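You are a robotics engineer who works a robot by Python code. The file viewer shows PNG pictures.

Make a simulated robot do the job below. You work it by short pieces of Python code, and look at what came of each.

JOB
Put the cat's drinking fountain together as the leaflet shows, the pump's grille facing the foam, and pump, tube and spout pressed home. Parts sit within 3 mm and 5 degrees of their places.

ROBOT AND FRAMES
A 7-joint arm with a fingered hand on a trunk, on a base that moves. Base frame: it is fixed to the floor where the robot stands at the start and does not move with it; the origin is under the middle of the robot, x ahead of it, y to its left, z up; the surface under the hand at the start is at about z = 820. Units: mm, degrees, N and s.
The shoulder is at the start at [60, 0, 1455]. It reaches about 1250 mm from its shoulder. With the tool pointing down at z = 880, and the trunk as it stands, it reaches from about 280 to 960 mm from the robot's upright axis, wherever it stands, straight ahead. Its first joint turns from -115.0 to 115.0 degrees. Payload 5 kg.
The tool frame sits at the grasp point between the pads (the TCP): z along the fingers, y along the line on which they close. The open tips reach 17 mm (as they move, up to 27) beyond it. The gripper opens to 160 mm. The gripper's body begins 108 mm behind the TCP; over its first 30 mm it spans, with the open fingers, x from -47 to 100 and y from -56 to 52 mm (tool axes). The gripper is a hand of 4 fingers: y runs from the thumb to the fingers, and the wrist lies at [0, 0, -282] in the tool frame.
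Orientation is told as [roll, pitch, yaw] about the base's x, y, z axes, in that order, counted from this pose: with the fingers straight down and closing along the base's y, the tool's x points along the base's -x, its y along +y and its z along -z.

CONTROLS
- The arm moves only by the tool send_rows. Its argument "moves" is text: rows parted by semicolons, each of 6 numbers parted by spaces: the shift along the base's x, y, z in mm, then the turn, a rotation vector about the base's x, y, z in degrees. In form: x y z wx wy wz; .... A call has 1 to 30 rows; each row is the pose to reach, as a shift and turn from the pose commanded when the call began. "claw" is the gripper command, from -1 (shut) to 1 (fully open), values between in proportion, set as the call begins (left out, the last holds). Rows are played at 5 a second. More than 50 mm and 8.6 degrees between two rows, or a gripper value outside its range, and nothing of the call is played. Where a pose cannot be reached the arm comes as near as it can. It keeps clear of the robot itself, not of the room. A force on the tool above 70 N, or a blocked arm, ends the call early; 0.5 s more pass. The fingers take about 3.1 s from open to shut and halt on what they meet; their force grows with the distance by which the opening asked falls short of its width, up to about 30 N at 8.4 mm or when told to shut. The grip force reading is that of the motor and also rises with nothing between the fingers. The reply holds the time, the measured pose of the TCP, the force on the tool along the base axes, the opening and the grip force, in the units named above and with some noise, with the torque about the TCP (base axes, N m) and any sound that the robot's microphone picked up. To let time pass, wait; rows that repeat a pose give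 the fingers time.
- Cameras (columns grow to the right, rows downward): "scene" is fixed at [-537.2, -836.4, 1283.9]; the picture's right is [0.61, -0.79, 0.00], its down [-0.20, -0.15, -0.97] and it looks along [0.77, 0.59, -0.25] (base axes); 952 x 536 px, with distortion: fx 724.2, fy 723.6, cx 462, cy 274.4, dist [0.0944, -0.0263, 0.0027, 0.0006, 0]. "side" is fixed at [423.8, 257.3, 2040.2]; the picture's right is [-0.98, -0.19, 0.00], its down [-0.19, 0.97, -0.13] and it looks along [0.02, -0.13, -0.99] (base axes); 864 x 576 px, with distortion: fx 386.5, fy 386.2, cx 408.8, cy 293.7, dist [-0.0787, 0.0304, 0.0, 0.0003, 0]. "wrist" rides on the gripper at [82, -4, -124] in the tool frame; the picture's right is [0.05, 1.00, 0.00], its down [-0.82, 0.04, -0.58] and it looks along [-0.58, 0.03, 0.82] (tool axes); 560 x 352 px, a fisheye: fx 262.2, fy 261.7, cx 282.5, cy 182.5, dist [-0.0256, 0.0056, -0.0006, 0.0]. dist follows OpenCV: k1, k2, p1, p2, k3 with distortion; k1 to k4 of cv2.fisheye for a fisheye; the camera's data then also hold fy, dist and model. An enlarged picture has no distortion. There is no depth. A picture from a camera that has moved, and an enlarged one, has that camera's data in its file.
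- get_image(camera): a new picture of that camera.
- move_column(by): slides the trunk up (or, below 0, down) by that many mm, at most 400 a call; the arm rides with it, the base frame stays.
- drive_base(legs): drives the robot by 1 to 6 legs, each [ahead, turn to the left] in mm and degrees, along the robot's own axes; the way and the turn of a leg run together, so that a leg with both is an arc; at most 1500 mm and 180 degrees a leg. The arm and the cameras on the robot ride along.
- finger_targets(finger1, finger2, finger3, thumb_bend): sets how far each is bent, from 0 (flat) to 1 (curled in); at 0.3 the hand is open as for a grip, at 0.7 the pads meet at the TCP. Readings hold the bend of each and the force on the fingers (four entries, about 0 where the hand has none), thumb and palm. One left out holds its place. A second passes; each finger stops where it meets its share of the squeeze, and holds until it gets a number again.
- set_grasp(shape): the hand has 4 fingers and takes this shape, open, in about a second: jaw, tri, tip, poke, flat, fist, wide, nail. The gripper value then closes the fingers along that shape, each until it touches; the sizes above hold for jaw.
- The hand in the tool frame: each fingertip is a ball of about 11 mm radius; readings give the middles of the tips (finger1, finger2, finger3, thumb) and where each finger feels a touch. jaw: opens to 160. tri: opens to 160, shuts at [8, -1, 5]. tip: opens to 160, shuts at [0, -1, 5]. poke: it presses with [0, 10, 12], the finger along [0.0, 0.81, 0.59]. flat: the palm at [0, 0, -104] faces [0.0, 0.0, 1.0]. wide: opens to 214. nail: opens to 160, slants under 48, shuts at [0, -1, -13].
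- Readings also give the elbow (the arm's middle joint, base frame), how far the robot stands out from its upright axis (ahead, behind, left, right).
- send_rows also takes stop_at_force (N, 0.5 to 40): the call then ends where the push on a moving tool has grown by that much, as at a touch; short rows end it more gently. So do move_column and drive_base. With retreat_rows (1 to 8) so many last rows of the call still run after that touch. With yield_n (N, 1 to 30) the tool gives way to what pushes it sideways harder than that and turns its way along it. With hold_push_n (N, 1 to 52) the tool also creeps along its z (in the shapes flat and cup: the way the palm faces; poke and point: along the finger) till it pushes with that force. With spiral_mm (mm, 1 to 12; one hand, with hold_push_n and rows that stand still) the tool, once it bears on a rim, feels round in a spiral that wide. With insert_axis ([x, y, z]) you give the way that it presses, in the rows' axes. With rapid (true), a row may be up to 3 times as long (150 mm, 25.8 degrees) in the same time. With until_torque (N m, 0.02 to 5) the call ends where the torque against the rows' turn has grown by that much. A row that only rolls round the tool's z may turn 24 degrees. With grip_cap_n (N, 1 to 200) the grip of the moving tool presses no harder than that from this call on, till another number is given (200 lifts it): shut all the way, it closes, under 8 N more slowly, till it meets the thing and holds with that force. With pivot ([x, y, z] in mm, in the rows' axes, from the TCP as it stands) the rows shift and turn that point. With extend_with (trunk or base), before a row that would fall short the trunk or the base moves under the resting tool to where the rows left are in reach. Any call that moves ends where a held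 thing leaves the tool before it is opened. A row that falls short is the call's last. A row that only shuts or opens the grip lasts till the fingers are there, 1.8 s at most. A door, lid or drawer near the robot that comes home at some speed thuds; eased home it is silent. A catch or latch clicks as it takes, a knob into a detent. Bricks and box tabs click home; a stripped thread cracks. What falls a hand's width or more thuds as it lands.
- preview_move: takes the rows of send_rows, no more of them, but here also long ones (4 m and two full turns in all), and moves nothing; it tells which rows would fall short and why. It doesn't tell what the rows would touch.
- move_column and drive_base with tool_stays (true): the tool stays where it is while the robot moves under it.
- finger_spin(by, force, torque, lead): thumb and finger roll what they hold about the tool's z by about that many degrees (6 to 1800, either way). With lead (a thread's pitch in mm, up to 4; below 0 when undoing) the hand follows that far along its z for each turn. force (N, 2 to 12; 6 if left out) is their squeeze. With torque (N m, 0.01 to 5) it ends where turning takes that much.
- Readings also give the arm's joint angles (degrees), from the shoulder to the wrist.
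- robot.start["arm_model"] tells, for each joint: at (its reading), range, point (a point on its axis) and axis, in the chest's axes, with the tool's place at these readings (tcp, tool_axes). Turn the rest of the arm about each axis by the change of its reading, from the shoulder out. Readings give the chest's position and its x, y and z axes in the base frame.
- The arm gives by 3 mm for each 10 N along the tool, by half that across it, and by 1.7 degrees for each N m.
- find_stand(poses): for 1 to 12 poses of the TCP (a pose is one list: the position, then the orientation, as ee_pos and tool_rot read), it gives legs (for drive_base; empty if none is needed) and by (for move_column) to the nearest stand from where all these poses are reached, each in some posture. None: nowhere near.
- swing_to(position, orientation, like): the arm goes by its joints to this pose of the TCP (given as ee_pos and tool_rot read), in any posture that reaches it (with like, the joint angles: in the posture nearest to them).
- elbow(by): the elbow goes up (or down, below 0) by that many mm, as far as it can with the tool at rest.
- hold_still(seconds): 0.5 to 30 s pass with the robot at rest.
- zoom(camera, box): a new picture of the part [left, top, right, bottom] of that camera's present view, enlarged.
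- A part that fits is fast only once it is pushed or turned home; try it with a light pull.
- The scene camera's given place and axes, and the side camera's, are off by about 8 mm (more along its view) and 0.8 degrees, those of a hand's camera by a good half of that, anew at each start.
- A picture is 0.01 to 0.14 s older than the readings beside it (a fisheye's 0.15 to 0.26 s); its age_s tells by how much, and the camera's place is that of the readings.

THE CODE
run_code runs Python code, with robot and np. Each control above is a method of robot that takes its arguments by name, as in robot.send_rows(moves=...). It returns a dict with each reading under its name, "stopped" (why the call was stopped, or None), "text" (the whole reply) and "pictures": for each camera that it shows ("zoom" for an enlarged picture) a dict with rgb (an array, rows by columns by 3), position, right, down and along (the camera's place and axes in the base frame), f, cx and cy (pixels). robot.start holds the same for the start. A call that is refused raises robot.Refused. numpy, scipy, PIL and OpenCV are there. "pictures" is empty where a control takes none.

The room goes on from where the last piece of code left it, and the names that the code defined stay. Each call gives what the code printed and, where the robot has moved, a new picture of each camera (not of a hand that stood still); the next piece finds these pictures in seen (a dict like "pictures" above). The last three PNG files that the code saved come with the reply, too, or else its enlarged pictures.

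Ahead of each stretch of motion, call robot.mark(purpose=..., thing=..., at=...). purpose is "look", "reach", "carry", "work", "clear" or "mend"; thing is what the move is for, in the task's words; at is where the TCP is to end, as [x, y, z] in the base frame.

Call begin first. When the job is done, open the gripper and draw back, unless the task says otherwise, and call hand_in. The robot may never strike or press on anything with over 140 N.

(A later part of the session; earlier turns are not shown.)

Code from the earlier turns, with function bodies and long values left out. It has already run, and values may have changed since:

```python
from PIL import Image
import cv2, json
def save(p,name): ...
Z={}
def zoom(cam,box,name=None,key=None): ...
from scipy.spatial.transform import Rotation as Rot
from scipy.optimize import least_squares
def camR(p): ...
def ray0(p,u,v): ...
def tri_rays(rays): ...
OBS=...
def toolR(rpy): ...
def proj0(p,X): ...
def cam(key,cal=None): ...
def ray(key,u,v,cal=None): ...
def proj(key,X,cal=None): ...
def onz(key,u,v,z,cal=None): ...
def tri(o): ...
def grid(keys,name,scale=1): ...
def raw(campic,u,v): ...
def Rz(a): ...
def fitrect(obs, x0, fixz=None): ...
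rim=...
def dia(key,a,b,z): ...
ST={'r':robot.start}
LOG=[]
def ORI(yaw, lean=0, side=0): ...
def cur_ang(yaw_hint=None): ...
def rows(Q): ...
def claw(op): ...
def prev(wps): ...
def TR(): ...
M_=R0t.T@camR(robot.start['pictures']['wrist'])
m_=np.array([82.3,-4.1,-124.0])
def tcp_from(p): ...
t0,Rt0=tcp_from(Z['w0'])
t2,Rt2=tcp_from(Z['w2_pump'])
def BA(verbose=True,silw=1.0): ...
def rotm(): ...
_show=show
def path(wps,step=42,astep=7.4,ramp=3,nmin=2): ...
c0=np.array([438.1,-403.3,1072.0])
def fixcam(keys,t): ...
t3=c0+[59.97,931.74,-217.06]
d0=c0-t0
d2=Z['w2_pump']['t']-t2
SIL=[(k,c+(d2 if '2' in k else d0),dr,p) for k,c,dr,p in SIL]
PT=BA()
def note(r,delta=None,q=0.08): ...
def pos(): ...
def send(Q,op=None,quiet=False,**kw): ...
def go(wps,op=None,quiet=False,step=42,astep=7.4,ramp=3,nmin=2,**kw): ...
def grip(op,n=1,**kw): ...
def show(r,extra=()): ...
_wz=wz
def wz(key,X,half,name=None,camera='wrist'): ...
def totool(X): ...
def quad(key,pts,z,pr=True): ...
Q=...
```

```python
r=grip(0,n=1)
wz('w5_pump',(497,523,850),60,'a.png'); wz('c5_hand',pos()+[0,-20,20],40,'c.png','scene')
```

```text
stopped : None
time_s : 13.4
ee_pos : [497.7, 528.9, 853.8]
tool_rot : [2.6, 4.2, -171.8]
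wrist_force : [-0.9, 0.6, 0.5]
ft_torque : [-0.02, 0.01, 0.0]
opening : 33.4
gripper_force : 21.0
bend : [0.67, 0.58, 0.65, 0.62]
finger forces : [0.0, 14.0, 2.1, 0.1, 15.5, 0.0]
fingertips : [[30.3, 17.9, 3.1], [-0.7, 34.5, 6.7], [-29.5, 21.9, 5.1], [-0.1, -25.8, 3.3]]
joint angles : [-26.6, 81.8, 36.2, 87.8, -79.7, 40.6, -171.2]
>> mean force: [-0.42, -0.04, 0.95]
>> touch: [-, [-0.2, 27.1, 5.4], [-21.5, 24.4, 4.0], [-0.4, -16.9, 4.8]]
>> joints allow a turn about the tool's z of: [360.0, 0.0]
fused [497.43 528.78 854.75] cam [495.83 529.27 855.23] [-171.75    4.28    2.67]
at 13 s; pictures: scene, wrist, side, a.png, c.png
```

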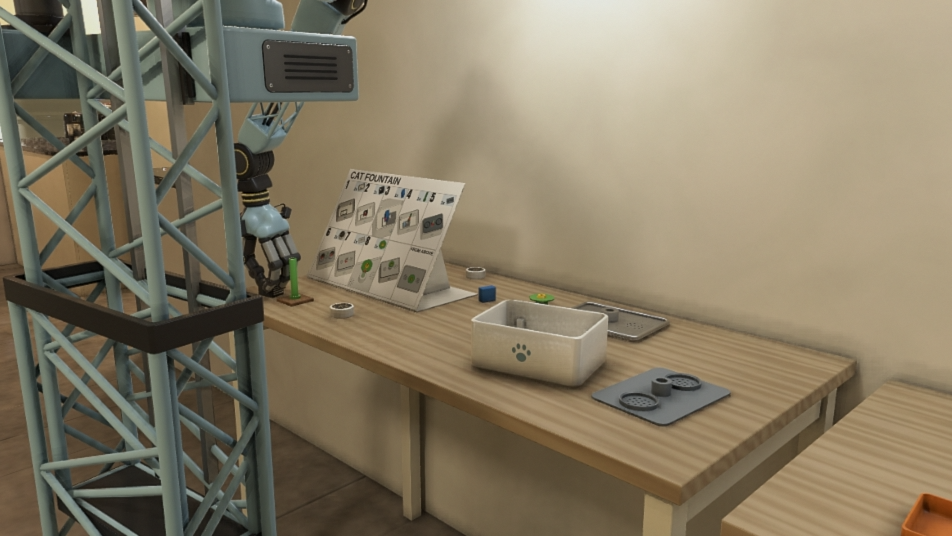

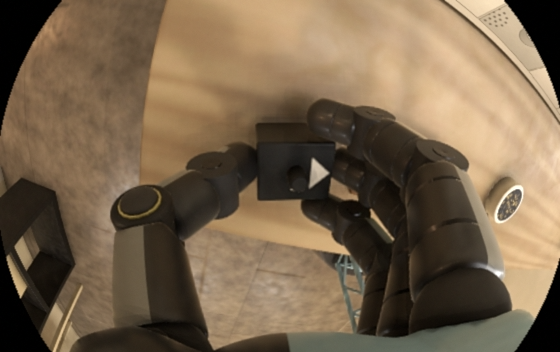

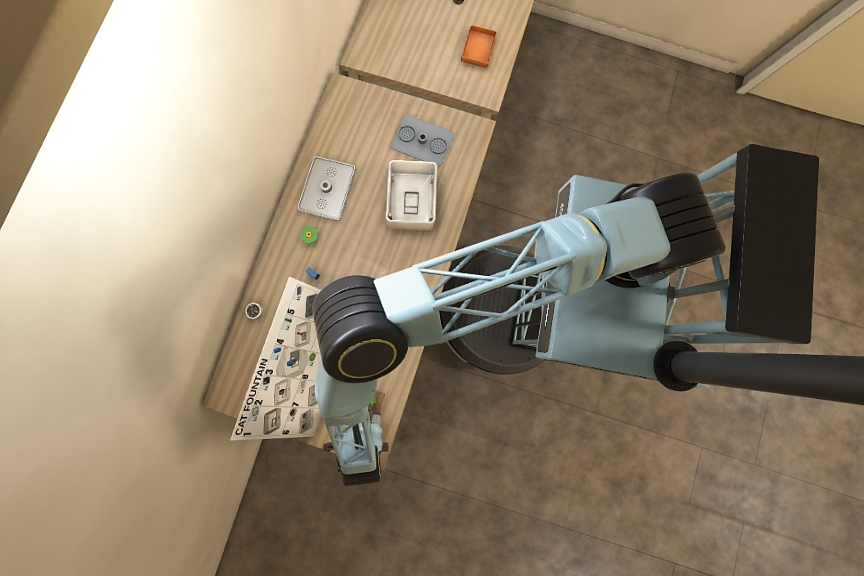

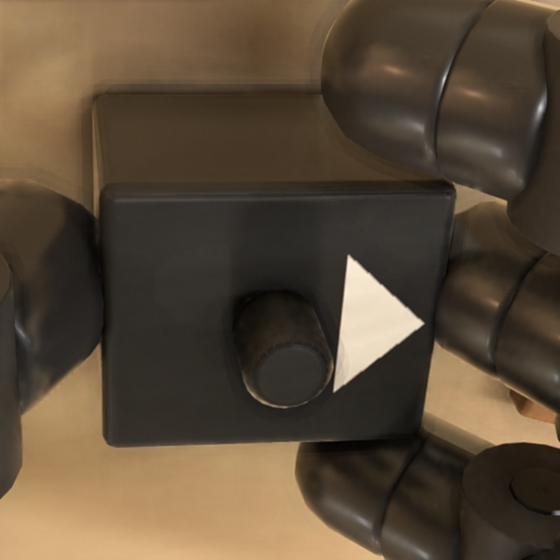

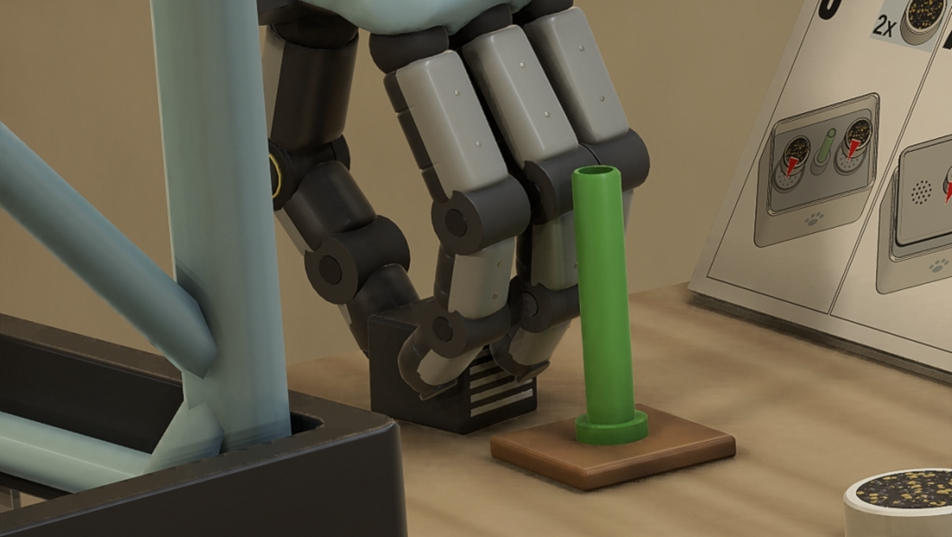

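```python
A=onz('w5_pump',424.5,324,856.4); L=onz('w5_pump',348,254,856.4); Rr=onz('w5_pump',333.5,393,856.4); N=onz('w5_pump',286,374,867.8)
Pq=quad('w5_pump',[(103,185),(457,183),(420,439),(104,447)],855.5)
print(A,L,Rr,N,np.degrees(np.arctan2(*(L-Rr)[1::-1])))
PUMP_T={'A':totool(A),'L':totool(L),'R':totool(Rr),'N':totool(N),'C':totool([N[0],N[1],820.5])}; print(PUMP_T)
robot.mark(purpose='carry',thing='pump',at=[497,-213,859])
r=go([(497.5,529.3,915,188.3,4.3,2.6),(497,500,990,172,4.3,2.6),(500,150,1010,95,4.3,2.6),(496,-180,975,20,4.3,2.6),(496,-212,920,8.4,4.3,2.6)],step=44,astep=7.8,ramp=2)
wz('w6_frame',(495,-203,835),65,'a.png'); wz('w6_pump',ST['t']+TR()@PUMP_T['A']+[0,-19,0],60,'b.png'); wz('c6_hand',(496,-205,930),60,'c.png','scene')
print({k:proj('w6_pump',ST['t']+TR()@v) for k,v in PUMP_T.items()})
```

```text
w5_pump [496.75 523.54 855.5 ] [43.2, 38.0, 43.8, 38.3] [-80.6, -171.1, 99.9, 7.9]
[499.9  503.91 856.4 ] [508.15 516.27 856.4 ] [487.8  513.25 856.4 ] [496.41 523.01 867.8 ] 8.455123949986554
{'A': array([-1.  , 25.02, -0.56]), 'L': array([ 8.9 , 13.95, -0.33]), 'R': array([-11.61,  14.09,  -1.86]), 'N': array([ -0.86,   6.18, -12.87]), 'C': array([-4.39,  3.98, 34.24])}
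rows 27
stopped : stopped in row 12: the held thing left the tool; the commanded pose is now the measured one
time_s : 16.1
ee_pos : [498.2, 342.7, 1006.5]
tool_rot : [2.2, 3.9, 132.5]
wrist_force : [-1.0, -0.5, -0.6]
ft_torque : [-0.07, 0.02, -0.03]
opening : 5.8
gripper_force : 0.1
bend : [0.69, 0.67, 0.68, 0.69]
finger forces : [0.0, 0.0, 0.1, 0.0, 0.0, 0.0]
fingertips : [[30.1, 13.3, 6.1], [-0.4, 15.8, 5.3], [-30.1, 14.6, 5.5], [0.2, -14.2, 4.4]]
joint angles : [-12.8, 58.5, 32.2, 115.2, -70.7, 33.3, -123.2]
>> joints allow a turn about the tool's z of: [360.0, -50.0]
>> heard: thud
>> stopped in row 12: the held thing left the tool; the commanded pose is now the measured one
fused [ 497.52  341.86 1007.33] cam [ 496.83  341.03 1008.16] [132.44   3.9    2.33]
Traceback (most recent call last):
  File "code28", line 8, in <module>
    wz('w6_frame',(495,-203,835),65,'a.png'); wz('w6_pump',ST['t']+TR()@PUMP_T['A']+[0,-19,0],60,'b.png'); wz('c6_hand',(496,-205,930),60,'c.png','scene')
    ~~^^^^^^^^^^^^^^^^^^^^^^^^^^^^^^^^^^^^^^
  File "code24", line 45, in wz
    q=_wz(key,X,half,name,camera)
  File "code14", line 13, in wz
    q=zoom(camera,box,name,key); q['ee']=pos(); q['rot']=rotm(); q['tips']=np.array(ST['r']['fingertips']); return q
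  File "code3", line 4, in zoom
    r=robot.zoom(camera=cam,box=box); p=r['pictures']['zoom']
Refused: -16 is not a number from 0 to 352
at 16 s; pictures: scene, wrist, side
```

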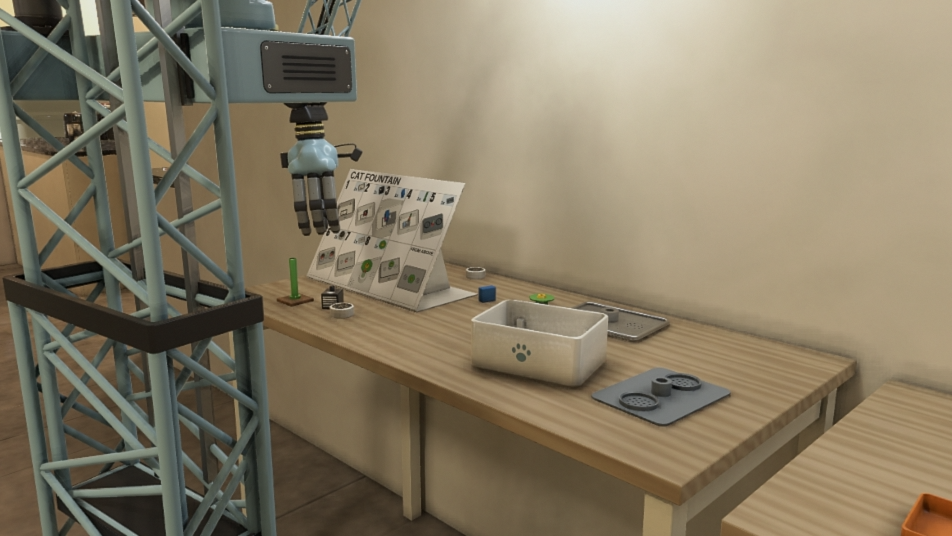

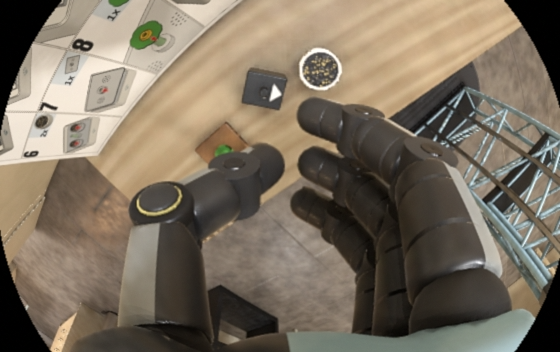

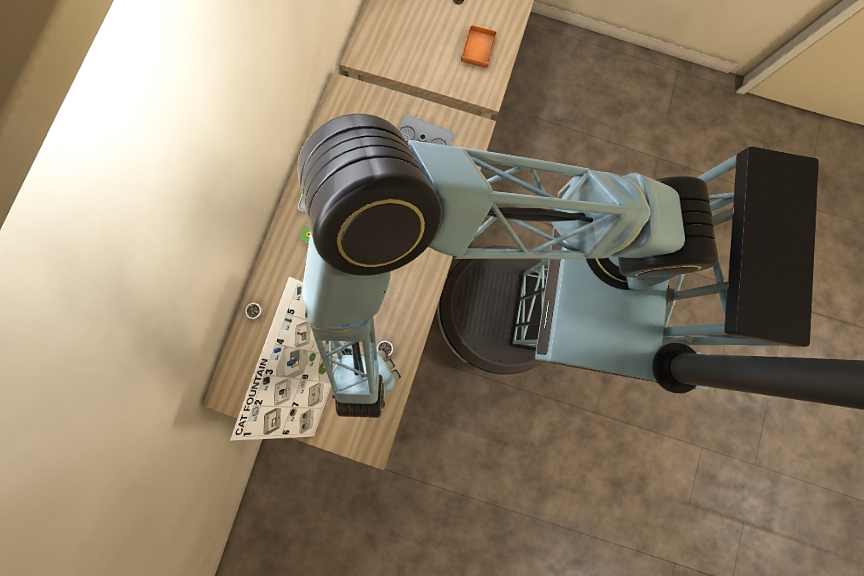

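```python
print(r['text'])
wz('w6_pump',(510,330,845),55,'a.png'); zoom('scene',[245,245,375,325],'b.png','c6_pump'); wz('w6_tube',(497,440,860),45,'c.png')
for k in ['tube_top','standA','standB','standC','f1']: print(k,proj('c6_pump',PT[k]),proj('w6_pump',PT[k]),proj('w6_tube',PT[k]))
```

```text
time_s: 16.1
ee_pos: [498.2, 342.7, 1006.5]
tool_rot: [2.2, 3.9, 132.5]
wrist_force: [-1.0, -0.5, -0.6]
ft_torque: [-0.07, 0.02, -0.03]
opening: 5.8
gripper_force: 0.1
shape: jaw
bend: [0.69, 0.67, 0.68, 0.69]
finger forces: [0.0, 0.0, 0.1, 0.0, 0.0, 0.0]
fingertips: [[30.1, 13.3, 6.1], [-0.4, 15.8, 5.3], [-30.1, 14.6, 5.5], [0.2, -14.2, 4.4]]
joint angles: [-12.8, 58.5, 32.2, 115.2, -70.7, 33.3, -123.2]
elbow: [488.0, 120.1, 1684.0]
joints allow a turn about the tool's z of: [360.0, -50.0]
trunk travel left (down, up): [-810.0, 180.0]
robot x, y, heading: [-1.6, 3.8, -0.0]
stands out: [589.0, 310.0, 423.0, 350.0]
chest position: [1.3, 2.2, 1454.8]
chest axes: [[1.0, 0.0002, -0.0004], [-0.0002, 1.0, -0.0017], [0.0004, 0.0017, 1.0]]
heard: thud
stopped in row 12: the held thing left the tool; the commanded pose is now the measured one
tube_top [359.47  89.37] [ 19.21 767.82] [254.81 446.36]
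standA [498.64 355.45] [ 77.08 472.71] [333.15  46.87]
standB [348.6  390.55] [208.08 615.21] [510.48 239.78]
standC [252.36 357.03] [ 73.17 719.25] [327.86 380.61]
f1 [684.68 408.47] [491.13 221.66] [ 893.65 -292.97]
at 16 s; pictures: a.png, b.png, c.png
```

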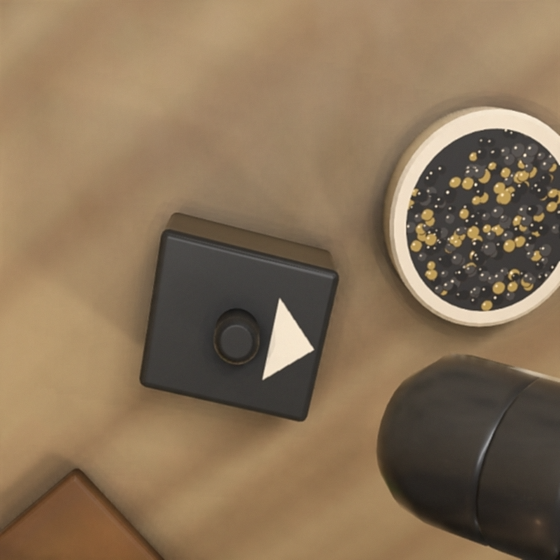

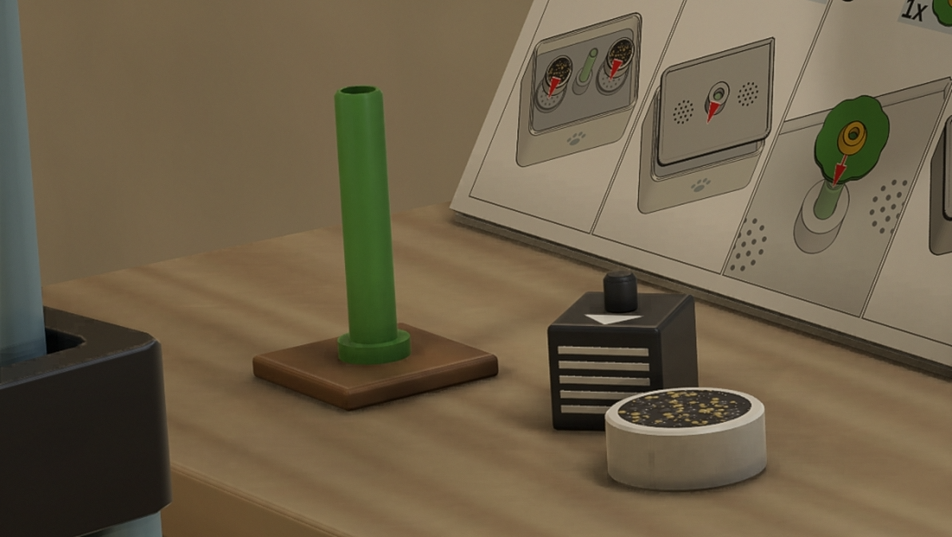

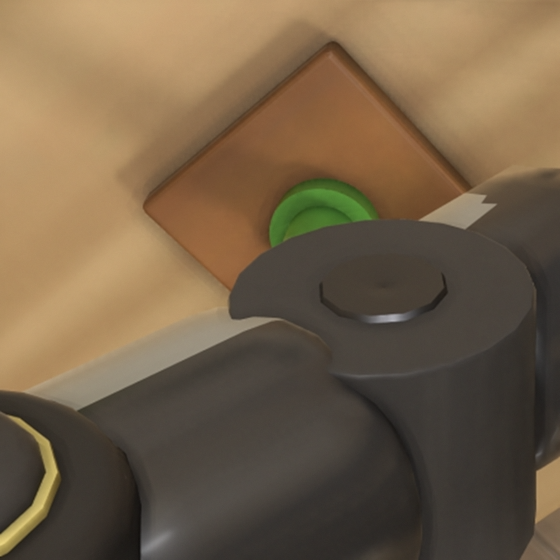

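```python
for n,o in [('N',[('w6_pump',236.5,340),('c6_pump',620,275)]),('A',[('w6_pump',314,349),('c6_pump',605,324)]),('L',[('w6_pump',279.5,298),('c6_pump',643,316)]),('R',[('w6_pump',262.5,380.5),('c6_pump',584,315)])]: print(n,tri(o))
A=onz('w6_pump',314,349,856.4); L=onz('w6_pump',279.5,298,856.4); Rr=onz('w6_pump',262.5,380.5,856.4); N=onz('w6_pump',236.5,340,867.8)
Pq=quad('w6_pump',[(162,229),(340,271),(305,422),(139,383)],855.5)
print(A,L,Rr,N,np.degrees(np.arctan2(*(L-Rr)[1::-1])),np.degrees(np.arctan2(*(A-N)[1::-1])))
print('f1',onz('w6_pump',491,219,840.3),PT['f1'])
psi=np.degrees(np.arctan2(*(A-N)[1::-1]))-90+360
Rt=ORI(psi).as_matrix()@np.diag([-1.,1,-1]); print(psi,'filter in tool',(PT['f1']-N)@Rt,'tube',(PT['tube_top']-N)@Rt,'standA',(PT['standA']-N)@Rt)
```

```text
N (array([519.08, 340.29, 867.45]), [0.14755511467680155, 0.14755511467679225])
A (array([502.31, 330.07, 856.34]), [0.27044491409243276, 0.2704449140922932])
L (array([516.71, 327.5 , 856.17]), [0.12402927898751868, 0.12402927898765921])
R (array([506.3 , 344.65, 856.01]), [0.3542378252215637, 0.3542378252216552])
w6_pump [519.04 340.26 855.5 ] [43.4, 37.5, 43.3, 36.6] [-148.1, 121.3, 30.7, -58.6]
[502.13 330.26 856.4 ] [516.65 327.57 856.4 ] [506.11 344.85 856.4 ] [519.02 340.34 867.8 ] -58.61811639325141 -149.16107594456864
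f1 [489.24 278.57 840.3 ] [488.75 278.94 840.3 ]
120.83892405543136 filter in tool [37.2  57.46 27.5 ] tube [-96.23 -31.88 -52.47] standA [-54.85 -36.05  40.09]
at 16 s; pictures: none, as the robot has not moved
```

```python
robot.mark(purpose='mend',thing='pump',at=[519,340.3,849.5])
def fingers(**kw):
    r=robot.finger_targets(**kw); note(r,np.zeros(3),q=0.01); show(r); return r
r=fingers(finger1=0.15,finger2=0.55,finger3=0.53,thumb_bend=0.55)
r=go([(516,340.3,930,122,0,1.5),(519,340.3,885,121.2,0,1.5)],step=35,grip_cap_n=14)
wz('w7_pump',(519,340,845),65,'a.png'); wz('c7_hand',pos()+[0,-20,10],45,'c.png','scene')
print(proj('w7_pump',np.array([N,A,L,Rr])))
```

```text
stopped : None
time_s : 17.4
ee_pos : [498.5, 339.8, 1007.0]
tool_rot : [2.1, 3.8, 132.5]
wrist_force : [0.0, -0.1, 0.1]
ft_torque : [-0.04, -0.03, -0.01]
opening : 102.6
gripper_force : 0.1
bend : [0.39, 0.55, 0.53, 0.55]
finger forces : [0.0, 0.0, 0.0, 0.0, 0.1, 0.0]
fingertips : [[29.9, 71.2, 9.6], [0.3, 40.3, 5.4], [-30.4, 44.4, 6.7], [0.3, -41.7, 4.7]]
joint angles : [-12.8, 58.5, 32.2, 115.2, -70.8, 33.3, -123.2]
>> mean force: [0.29, 0.05, 0.23]
fused [ 497.72  340.75 1007.46] cam [ 497.34  339.54 1008.19] [132.68   3.79   2.21]
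rows 6
stopped : None
time_s : 19.2
ee_pos : [519.2, 339.8, 887.0]
tool_rot : [1.3, 0.0, 120.9]
wrist_force : [-0.2, -0.7, -0.2]
ft_torque : [-0.02, 0.03, 0.03]
opening : 138.4
gripper_force : 0.0
bend : [0.16, 0.55, 0.53, 0.55]
finger forces : [0.0, 0.1, 0.1, 0.1, 0.0, 0.0]
fingertips : [[30.2, 107.4, -3.3], [-0.5, 40.1, 6.3], [-30.4, 44.4, 6.7], [0.3, -41.7, 4.7]]
joint angles : [-15.2, 70.3, 24.8, 106.4, -74.7, 24.2, -112.8]
>> joints allow a turn about the tool's z of: [360.0, -60.0]
fused [518.75 340.37 886.02] cam [517.71 341.1  887.49] [120.98  -0.03   1.44]
[[287.41 372.09]
 [400.06 342.  ]
 [339.71 286.99]
 [331.51 394.09]]
at 19 s; pictures: scene, wrist, side, a.png, c.png
```

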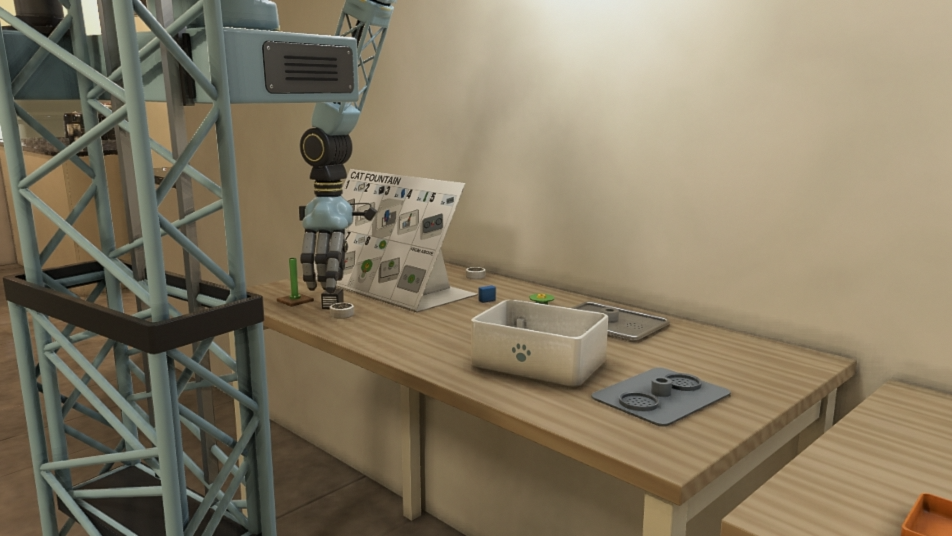

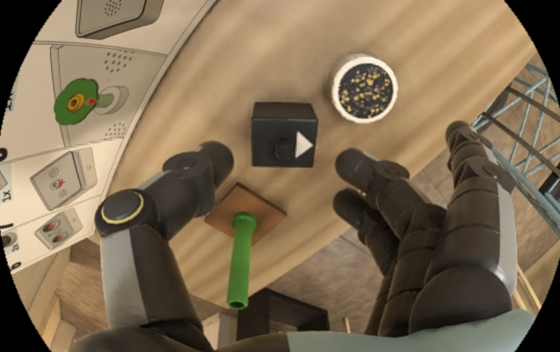

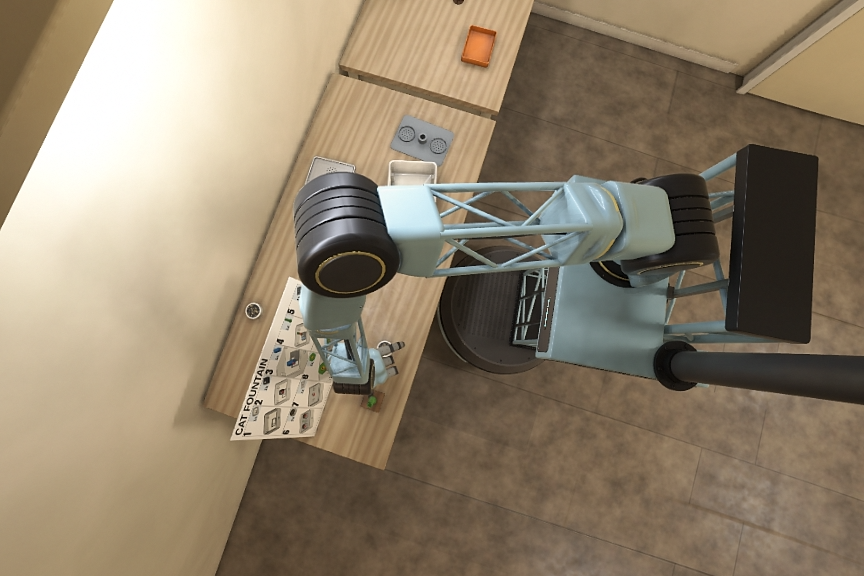

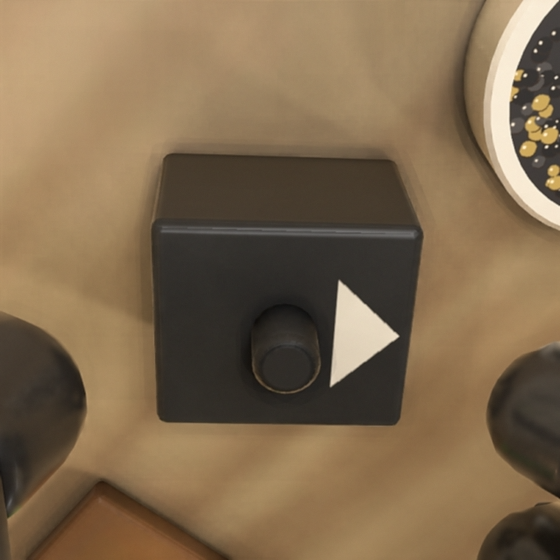

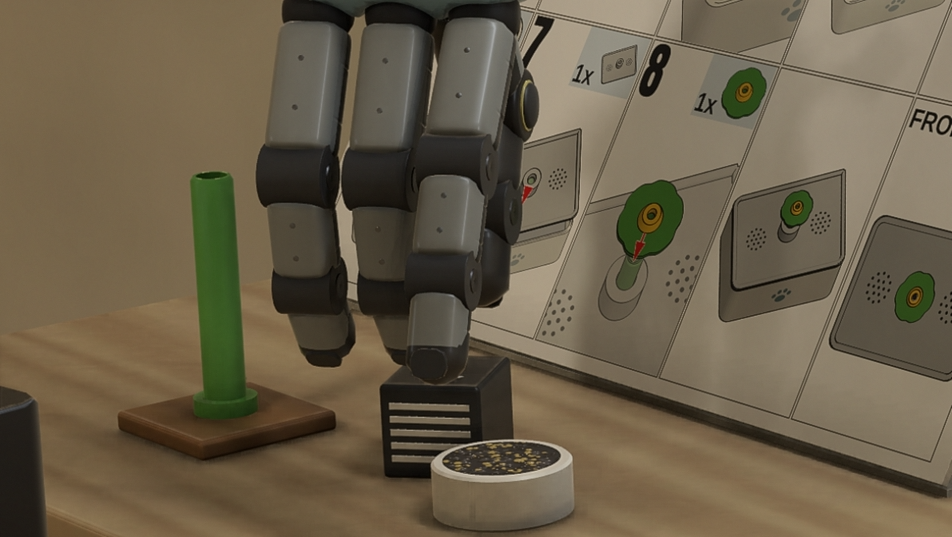

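```python
r=go([(519.2,339.9,849.3,121.4,0,1.5)],step=14,ramp=1,stop_at_force=4,quiet=True); print(r['stopped'],r['ee_pos'],r['wrist_force'],r['finger forces'])
if not r['stopped']:
    r=fingers(finger2=0.7,thumb_bend=0.7)
wz('w8_pump',(519,340,845),65,'a.png'); wz('c8_hand',pos()+[0,-20,10],45,'c.png','scene')
print(proj('w8_pump',np.array([N,A,L,Rr])))
```

```text
None [520.7, 339.9, 848.5] [-0.9, 0.3, 0.3] [0.0, 0.1, 0.0, 0.0, 0.0, 0.0]
stopped : None
time_s : 22.4
ee_pos : [520.7, 340.8, 849.8]
tool_rot : [1.4, -0.2, 121.3]
wrist_force : [1.3, 1.5, 3.4]
ft_torque : [-0.06, 0.05, 0.0]
opening : 123.6
gripper_force : 4.7
bend : [0.15, 0.56, 0.53, 0.66]
finger forces : [0.1, 3.8, 0.0, 0.1, 5.2, 0.0]
fingertips : [[30.8, 110.1, -2.7], [0.0, 37.5, 10.5], [-30.4, 44.4, 6.7], [0.1, -26.2, 6.8]]
joint angles : [-16.6, 74.0, 23.1, 103.2, -76.2, 22.9, -112.4]
>> mean force: [0.31, 0.07, 0.52]
>> touch: [-, [-0.6, 29.0, 10.0], -, [-0.7, -15.4, 7.5]]
fused [519.79 340.37 850.25] cam [520.13 341.74 850.84] [121.41  -0.06   1.57]
[[279.41 393.15]
 [416.71 346.67]
 [344.17 283.47]
 [330.74 405.68]]
at 22 s; pictures: scene, wrist, side, a.png, c.png
```

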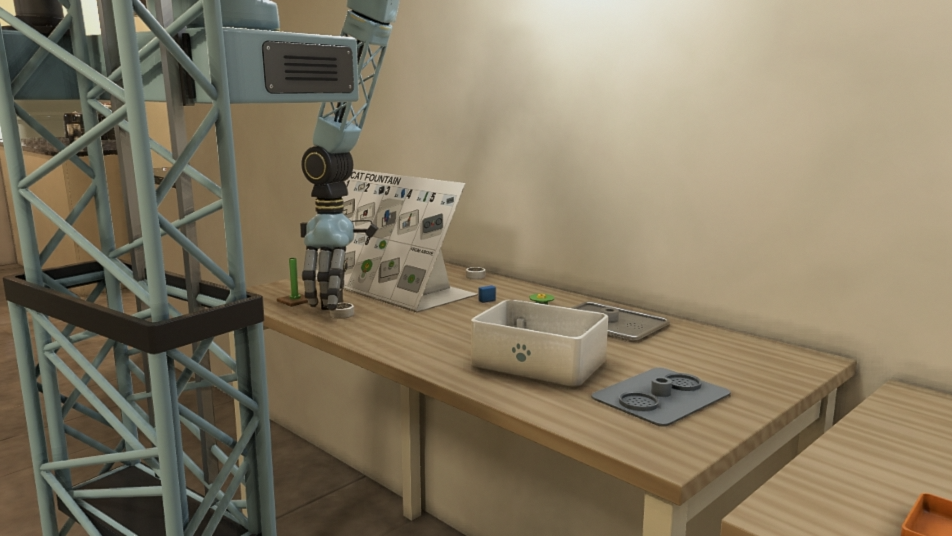

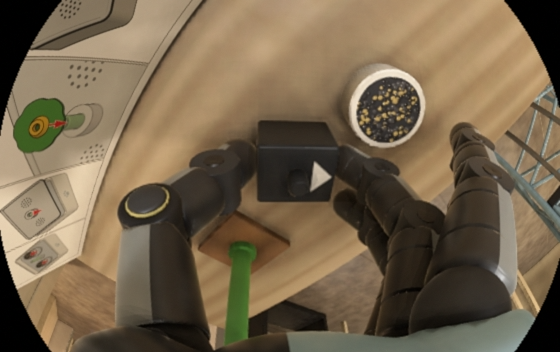

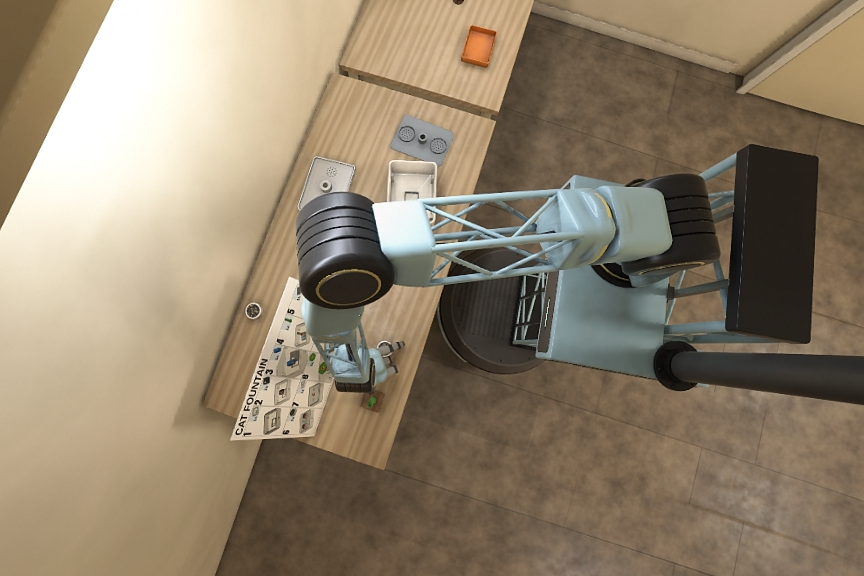

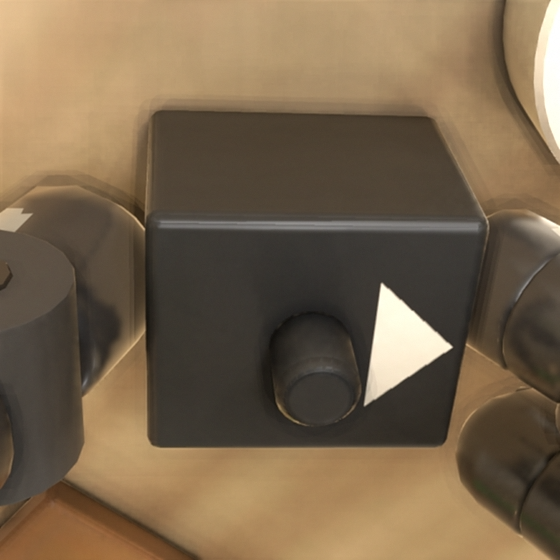

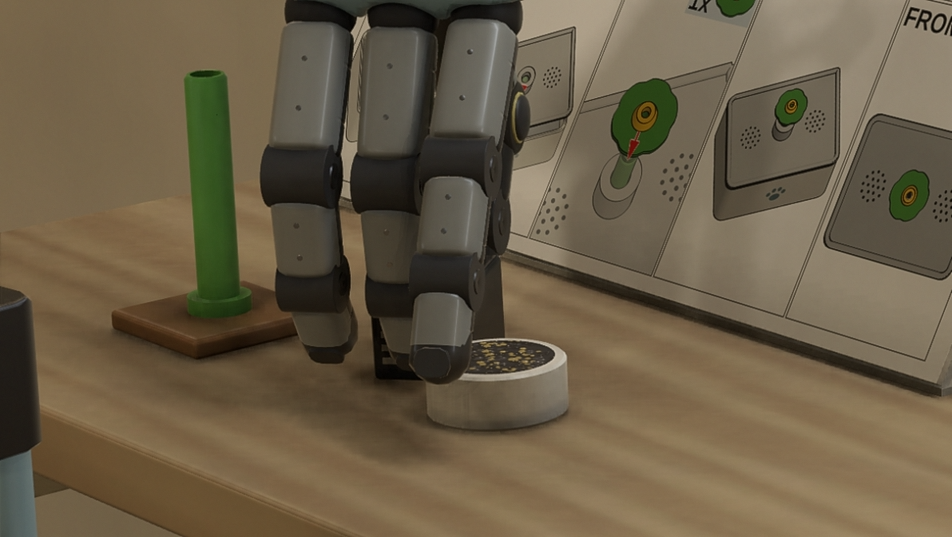

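```python
robot.mark(purpose='carry',thing='pump',at=[497,-213,855])
def inhand(key,pts,zs):
    return {k:totool(onz(key,*uv,z)) for (k,uv),z in zip(pts.items(),zs)}
PUMP_T=inhand('w8_pump',{'N':(317,395),'A':(453,347),'L':(382,282),'R':(364.5,407)},[867.8,856.4,856.4,856.4]); print(PUMP_T)
r=go([(519.8,340,885,121.4,0,1.5)],step=12,ramp=2)
wz('w9_pump',ST['t']+TR()@PUMP_T['N']+[0,0,-20],65,'a.png'); wz('c9_hand',pos()+[0,-20,0],40,'c.png','scene')
print({k:proj('w9_pump',ST['t']+TR()@v) for k,v in PUMP_T.items()})
```

```text
{'N': array([ -0.62,   6.01, -17.39]), 'A': array([-0.54, 25.56, -5.45]), 'L': array([ 9.62, 14.51, -5.76]), 'R': array([-11.12,  14.38,  -5.74])}
rows 5
stopped : None
time_s : 23.9
ee_pos : [519.7, 339.9, 884.7]
tool_rot : [1.4, -0.2, 121.3]
wrist_force : [-0.1, 0.2, -0.4]
ft_torque : [0.01, 0.0, 0.03]
opening : 123.3
gripper_force : 3.7
bend : [0.15, 0.55, 0.53, 0.66]
finger forces : [0.0, 4.4, 0.0, 0.0, 4.3, 0.0]
fingertips : [[30.8, 110.1, -2.7], [0.2, 38.8, 10.6], [-30.4, 44.4, 6.7], [-0.7, -25.0, 6.9]]
joint angles : [-15.1, 70.6, 24.9, 106.2, -75.0, 24.4, -113.3]
>> touch: [-, [-0.1, 29.5, 10.2], -, [-0.1, -14.0, 7.6]]
>> joints allow a turn about the tool's z of: [360.0, -60.0]
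fused [519.61 339.84 885.02] cam [518.64 339.03 885.43] [121.55   0.01   1.53]
{'N': array([299.35, 372.8 ]), 'A': array([435.86, 324.62]), 'L': array([364.6 , 259.38]), 'R': array([347.03, 384.85])}
at 24 s; pictures: scene, wrist, side, a.png, c.png
```

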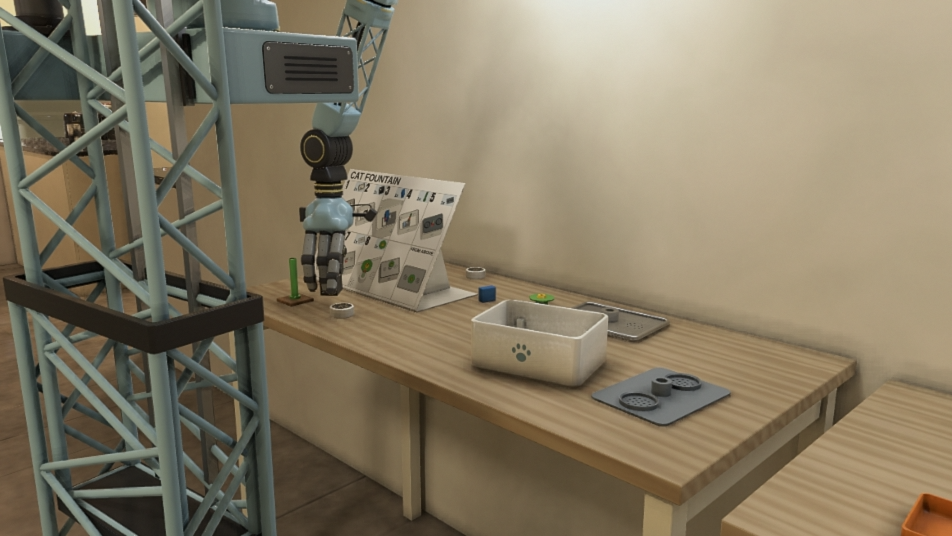

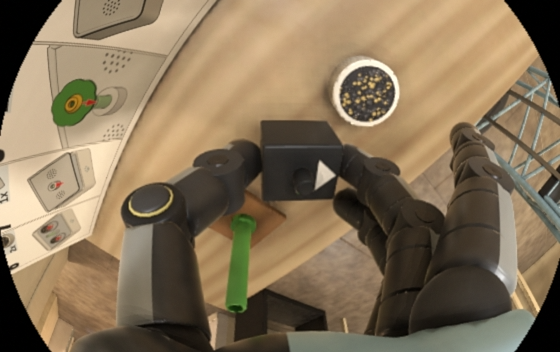

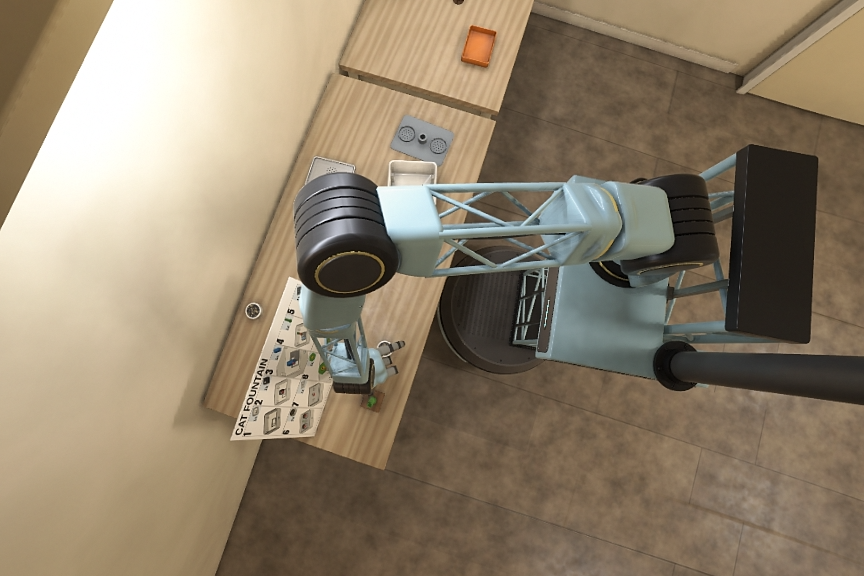

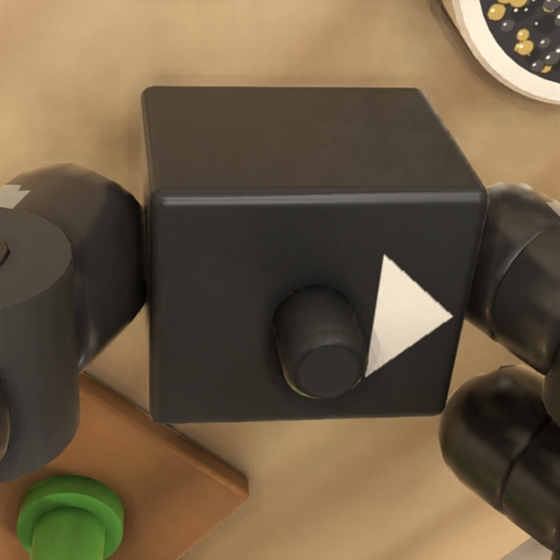

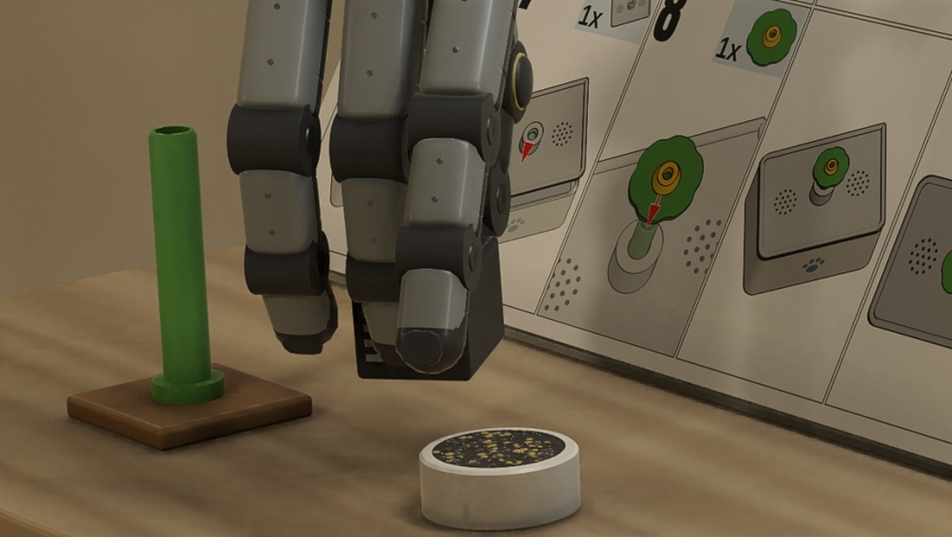

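```python
f8={'N':((317,395),867.8),'A':((453,347),856.4),'L':((382,282),856.4),'R':((364.5,407),856.4),'t1':((148,215),855.8),'t2':((487,220),855.8),'t3':((445,444),855.8),'t4':((150,445),855.8),'b1':((152,112),821.5),'b2':((431,117),821.5)}
W8={k:onz('w8_pump',*uv,z) for k,(uv,z) in f8.items()}
yaw8=np.degrees(np.arctan2(*(W8['A']-W8['N'])[1::-1]))-90
PM={k:(v-np.r_[W8['N'][:2],820.5])@Rz(yaw8) for k,v in W8.items()}; print(yaw8,PM)
def pnp(model,obs,x0,prior=None):
    # obs: (key,name,u,v); x: position, yaw, lean, side
    def f(x):
        R=ORI(*x[3:]).as_matrix(); r=[]
        for key,n,u,v in obs:
            o,d=ray(key,u,v); w=x[:3]+R@model[n]-o; r.append(w-d*(w@d))
        if prior: r.append(np.atleast_1d(prior(x)))
        return np.concatenate(r)
    s=least_squares(f,x0); return s.x,np.sqrt(np.mean(s.fun**2))
o9=[('w9_pump',k,*v) for k,v in {'N':(324,371),'A':(453,316),'L':(385,254),'R':(367,378),'t1':(151,192),'t2':(486,191),'t3':(443,413),'t4':(152,421),'b1':(145,89),'b2':(418,89)}.items()]
print(pnp(PM,o9,[515,338,855,121,0,0]))
r=fingers(finger1=0.52)
if min(r['finger forces'][1],r['finger forces'][4])>2.5:
    r=go([(515,250,945,104,0,1.5),(500,-100,965,30,0,1.5),(497,-213,925,8.4,0,1.5)],step=36,astep=6.5,ramp=3)
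    wz('w10_frame',(495,-203,835),65,'a.png'); wz('w10_pump',ST['t']+TR()@PUMP_T['N']+[0,0,-20],65,'b.png'); wz('c10_hand',(496,-205,915),50,'c.png','scene')
```

```text
-238.41611298032834 {'N': array([ 0. ,  0. , 47.3]), 'A': array([-0.  , 19.88, 35.9 ]), 'L': array([-10.19,   8.85,  35.9 ]), 'R': array([10.54,  8.66, 35.9 ]), 't1': array([-19.07, -21.79,  35.3 ]), 't2': array([-19.27,  21.47,  35.3 ]), 't3': array([17.74, 21.5 , 35.3 ]), 't4': array([ 18.35, -22.07,  35.3 ]), 'b1': array([-18.97, -22.59,   1.  ]), 'b2': array([-19.25,  20.35,   1.  ])}
(array([513.33, 336.82, 853.67, 121.9 ,   0.37,  -2.4 ]), np.float64(0.13116648420885205))
stopped : None
time_s : 25.0
ee_pos : [519.8, 339.7, 884.6]
tool_rot : [1.4, -0.2, 121.3]
wrist_force : [0.1, -0.8, -0.2]
ft_torque : [-0.01, 0.01, 0.0]
opening : 99.6
gripper_force : 4.5
bend : [0.32, 0.55, 0.53, 0.66]
finger forces : [0.1, 4.4, 0.1, 0.1, 4.3, 0.0]
fingertips : [[30.5, 86.3, 9.2], [0.2, 38.8, 10.6], [-30.4, 44.4, 6.7], [-0.7, -25.0, 6.9]]
joint angles : [-15.1, 70.6, 24.9, 106.2, -75.0, 24.4, -113.4]
>> mean force: [0.15, -0.08, -1.13]
>> touch: [-, [0.2, 30.3, 10.4], -, [-0.3, -14.3, 7.6]]
fused [519.52 339.7  885.01] cam [518.62 338.8  885.33] [121.55   0.02   1.54]
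rows 21
stopped : None
time_s : 29.7
ee_pos : [498.4, -214.2, 923.7]
tool_rot : [1.6, -0.1, 8.3]
wrist_force : [-0.9, 1.4, -0.5]
ft_torque : [0.02, -0.02, 0.02]
opening : 98.0
gripper_force : 4.9
bend : [0.33, 0.55, 0.53, 0.66]
finger forces : [0.1, 4.4, 0.0, 0.0, 4.4, 0.1]
fingertips : [[30.4, 84.2, 10.4], [0.2, 38.8, 10.6], [-30.4, 44.4, 6.7], [-0.7, -25.0, 6.9]]
joint angles : [28.1, 60.1, 1.4, 120.7, -73.4, -0.2, -52.3]
>> touch: [-, [0.5, 29.6, 10.3], -, [0.0, -13.9, 8.6]]
>> joints allow a turn about the tool's z of: [360.0, -210.0]
fused [ 497.36 -213.47  924.52] cam [ 496.95 -213.55  924.52] [ 8.43 -0.11  1.58]
at 30 s; pictures: scene, wrist, side, a.png, b.png, c.png
```

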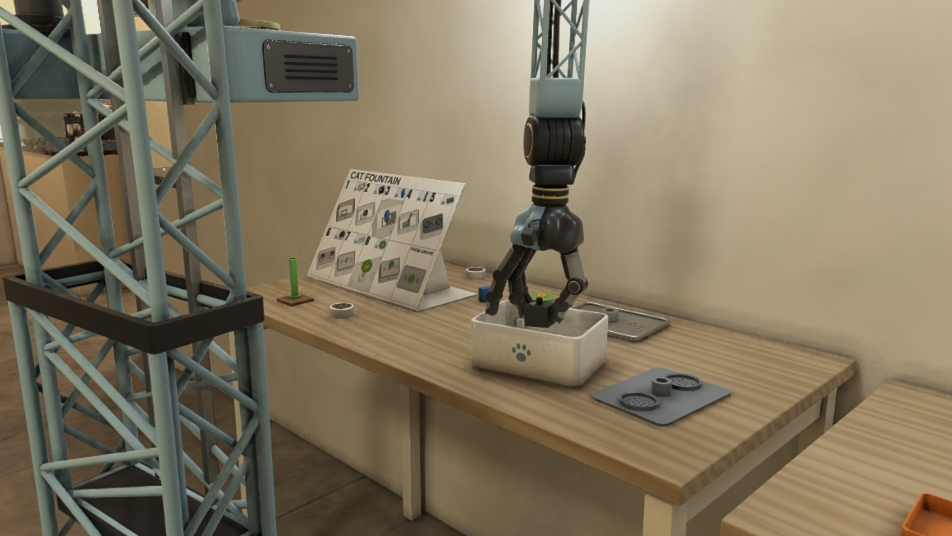

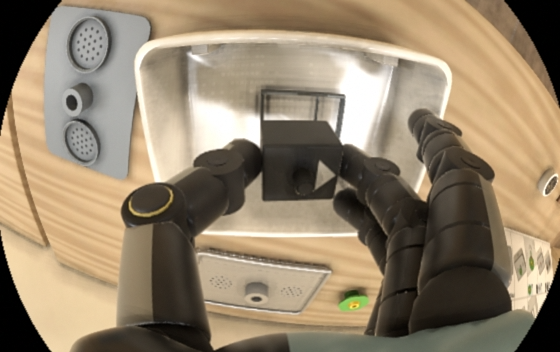

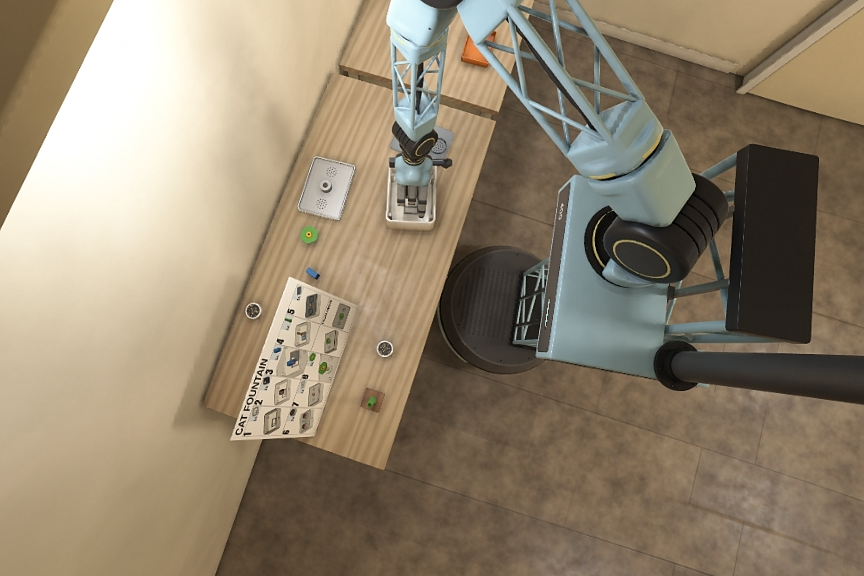

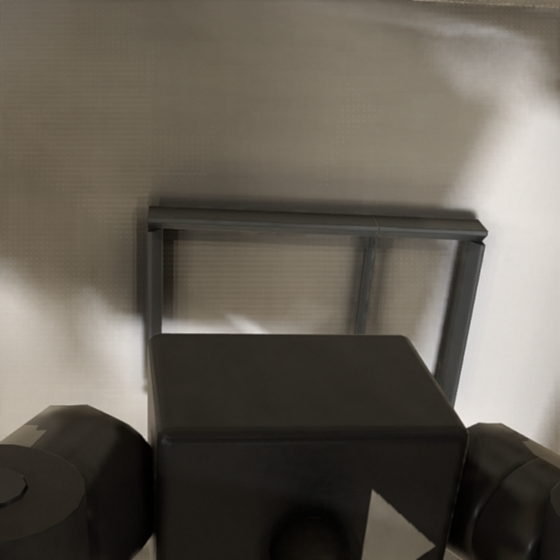

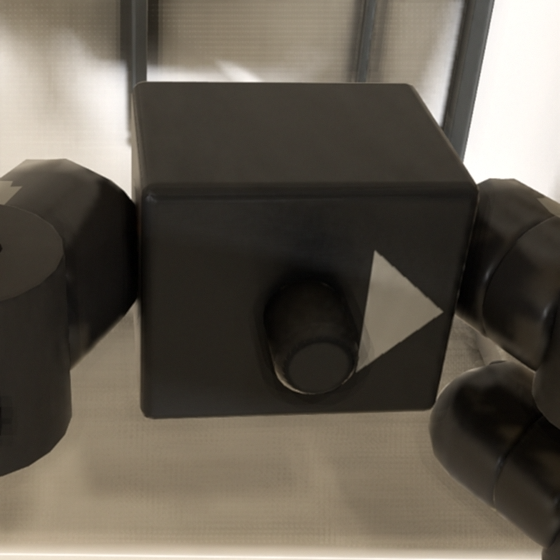

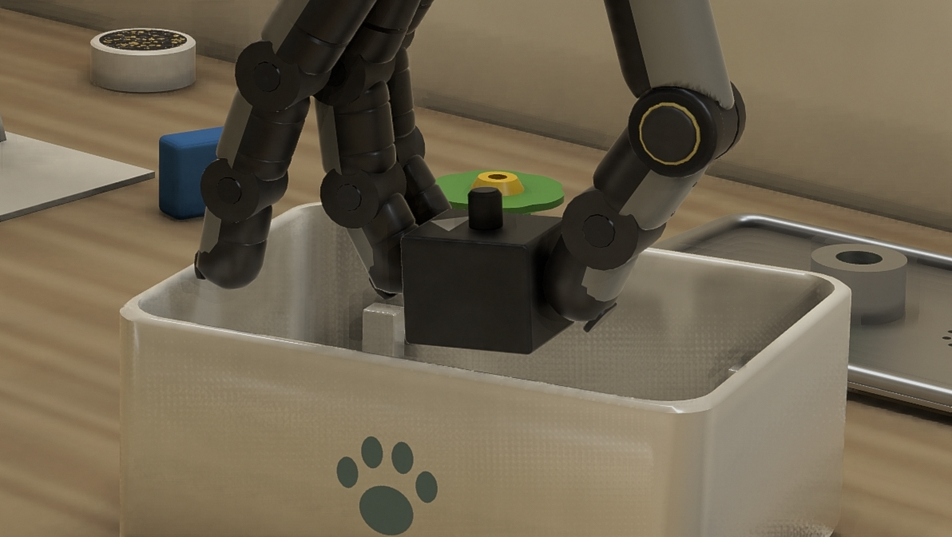

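```python
def enh(key,name,gamma=0.55,pts=None,lines=None):
    im=(255*(Z[key]['rgb']/255.)**gamma).astype(np.uint8).copy()
    if lines is not None:
        for Ln,col in lines:
            uv=proj(key,np.array(Ln)); cv2.polylines(im,[np.round(uv*16).astype(np.int32)],False,col,1,cv2.LINE_AA,4)
    if pts is not None:
        for uv in proj(key,np.array(pts)): cv2.circle(im,tuple(int(round(a*16)) for a in uv),32,(255,0,0),-1,cv2.LINE_AA,4)
    Image.fromarray(im).save(name)
wz('w10_tray',PT['tray_boss'],75,'b.png'); wz('w10_lid',(785,-150,840),85,'c.png')
wz('w10_fr2',(478,-202,834),48); enh('w10_fr2','a.png',0.7)
print(proj('w10_tray',np.array([PT[k] for k in ['tray_boss','tray_near','tray_far']]))); print(proj('w10_lid',np.array([PT[k] for k in ['lid_boss','lid_hm','lid_hp','spout']])))
```

```text
[[265.29 452.64]
 [275.34 359.29]
 [299.89 511.08]]
[[191.92 291.26]
 [ 90.72 244.18]
 [293.2  267.74]
 [479.38 323.6 ]]
at 30 s; pictures: b.png, c.png, a.png
```

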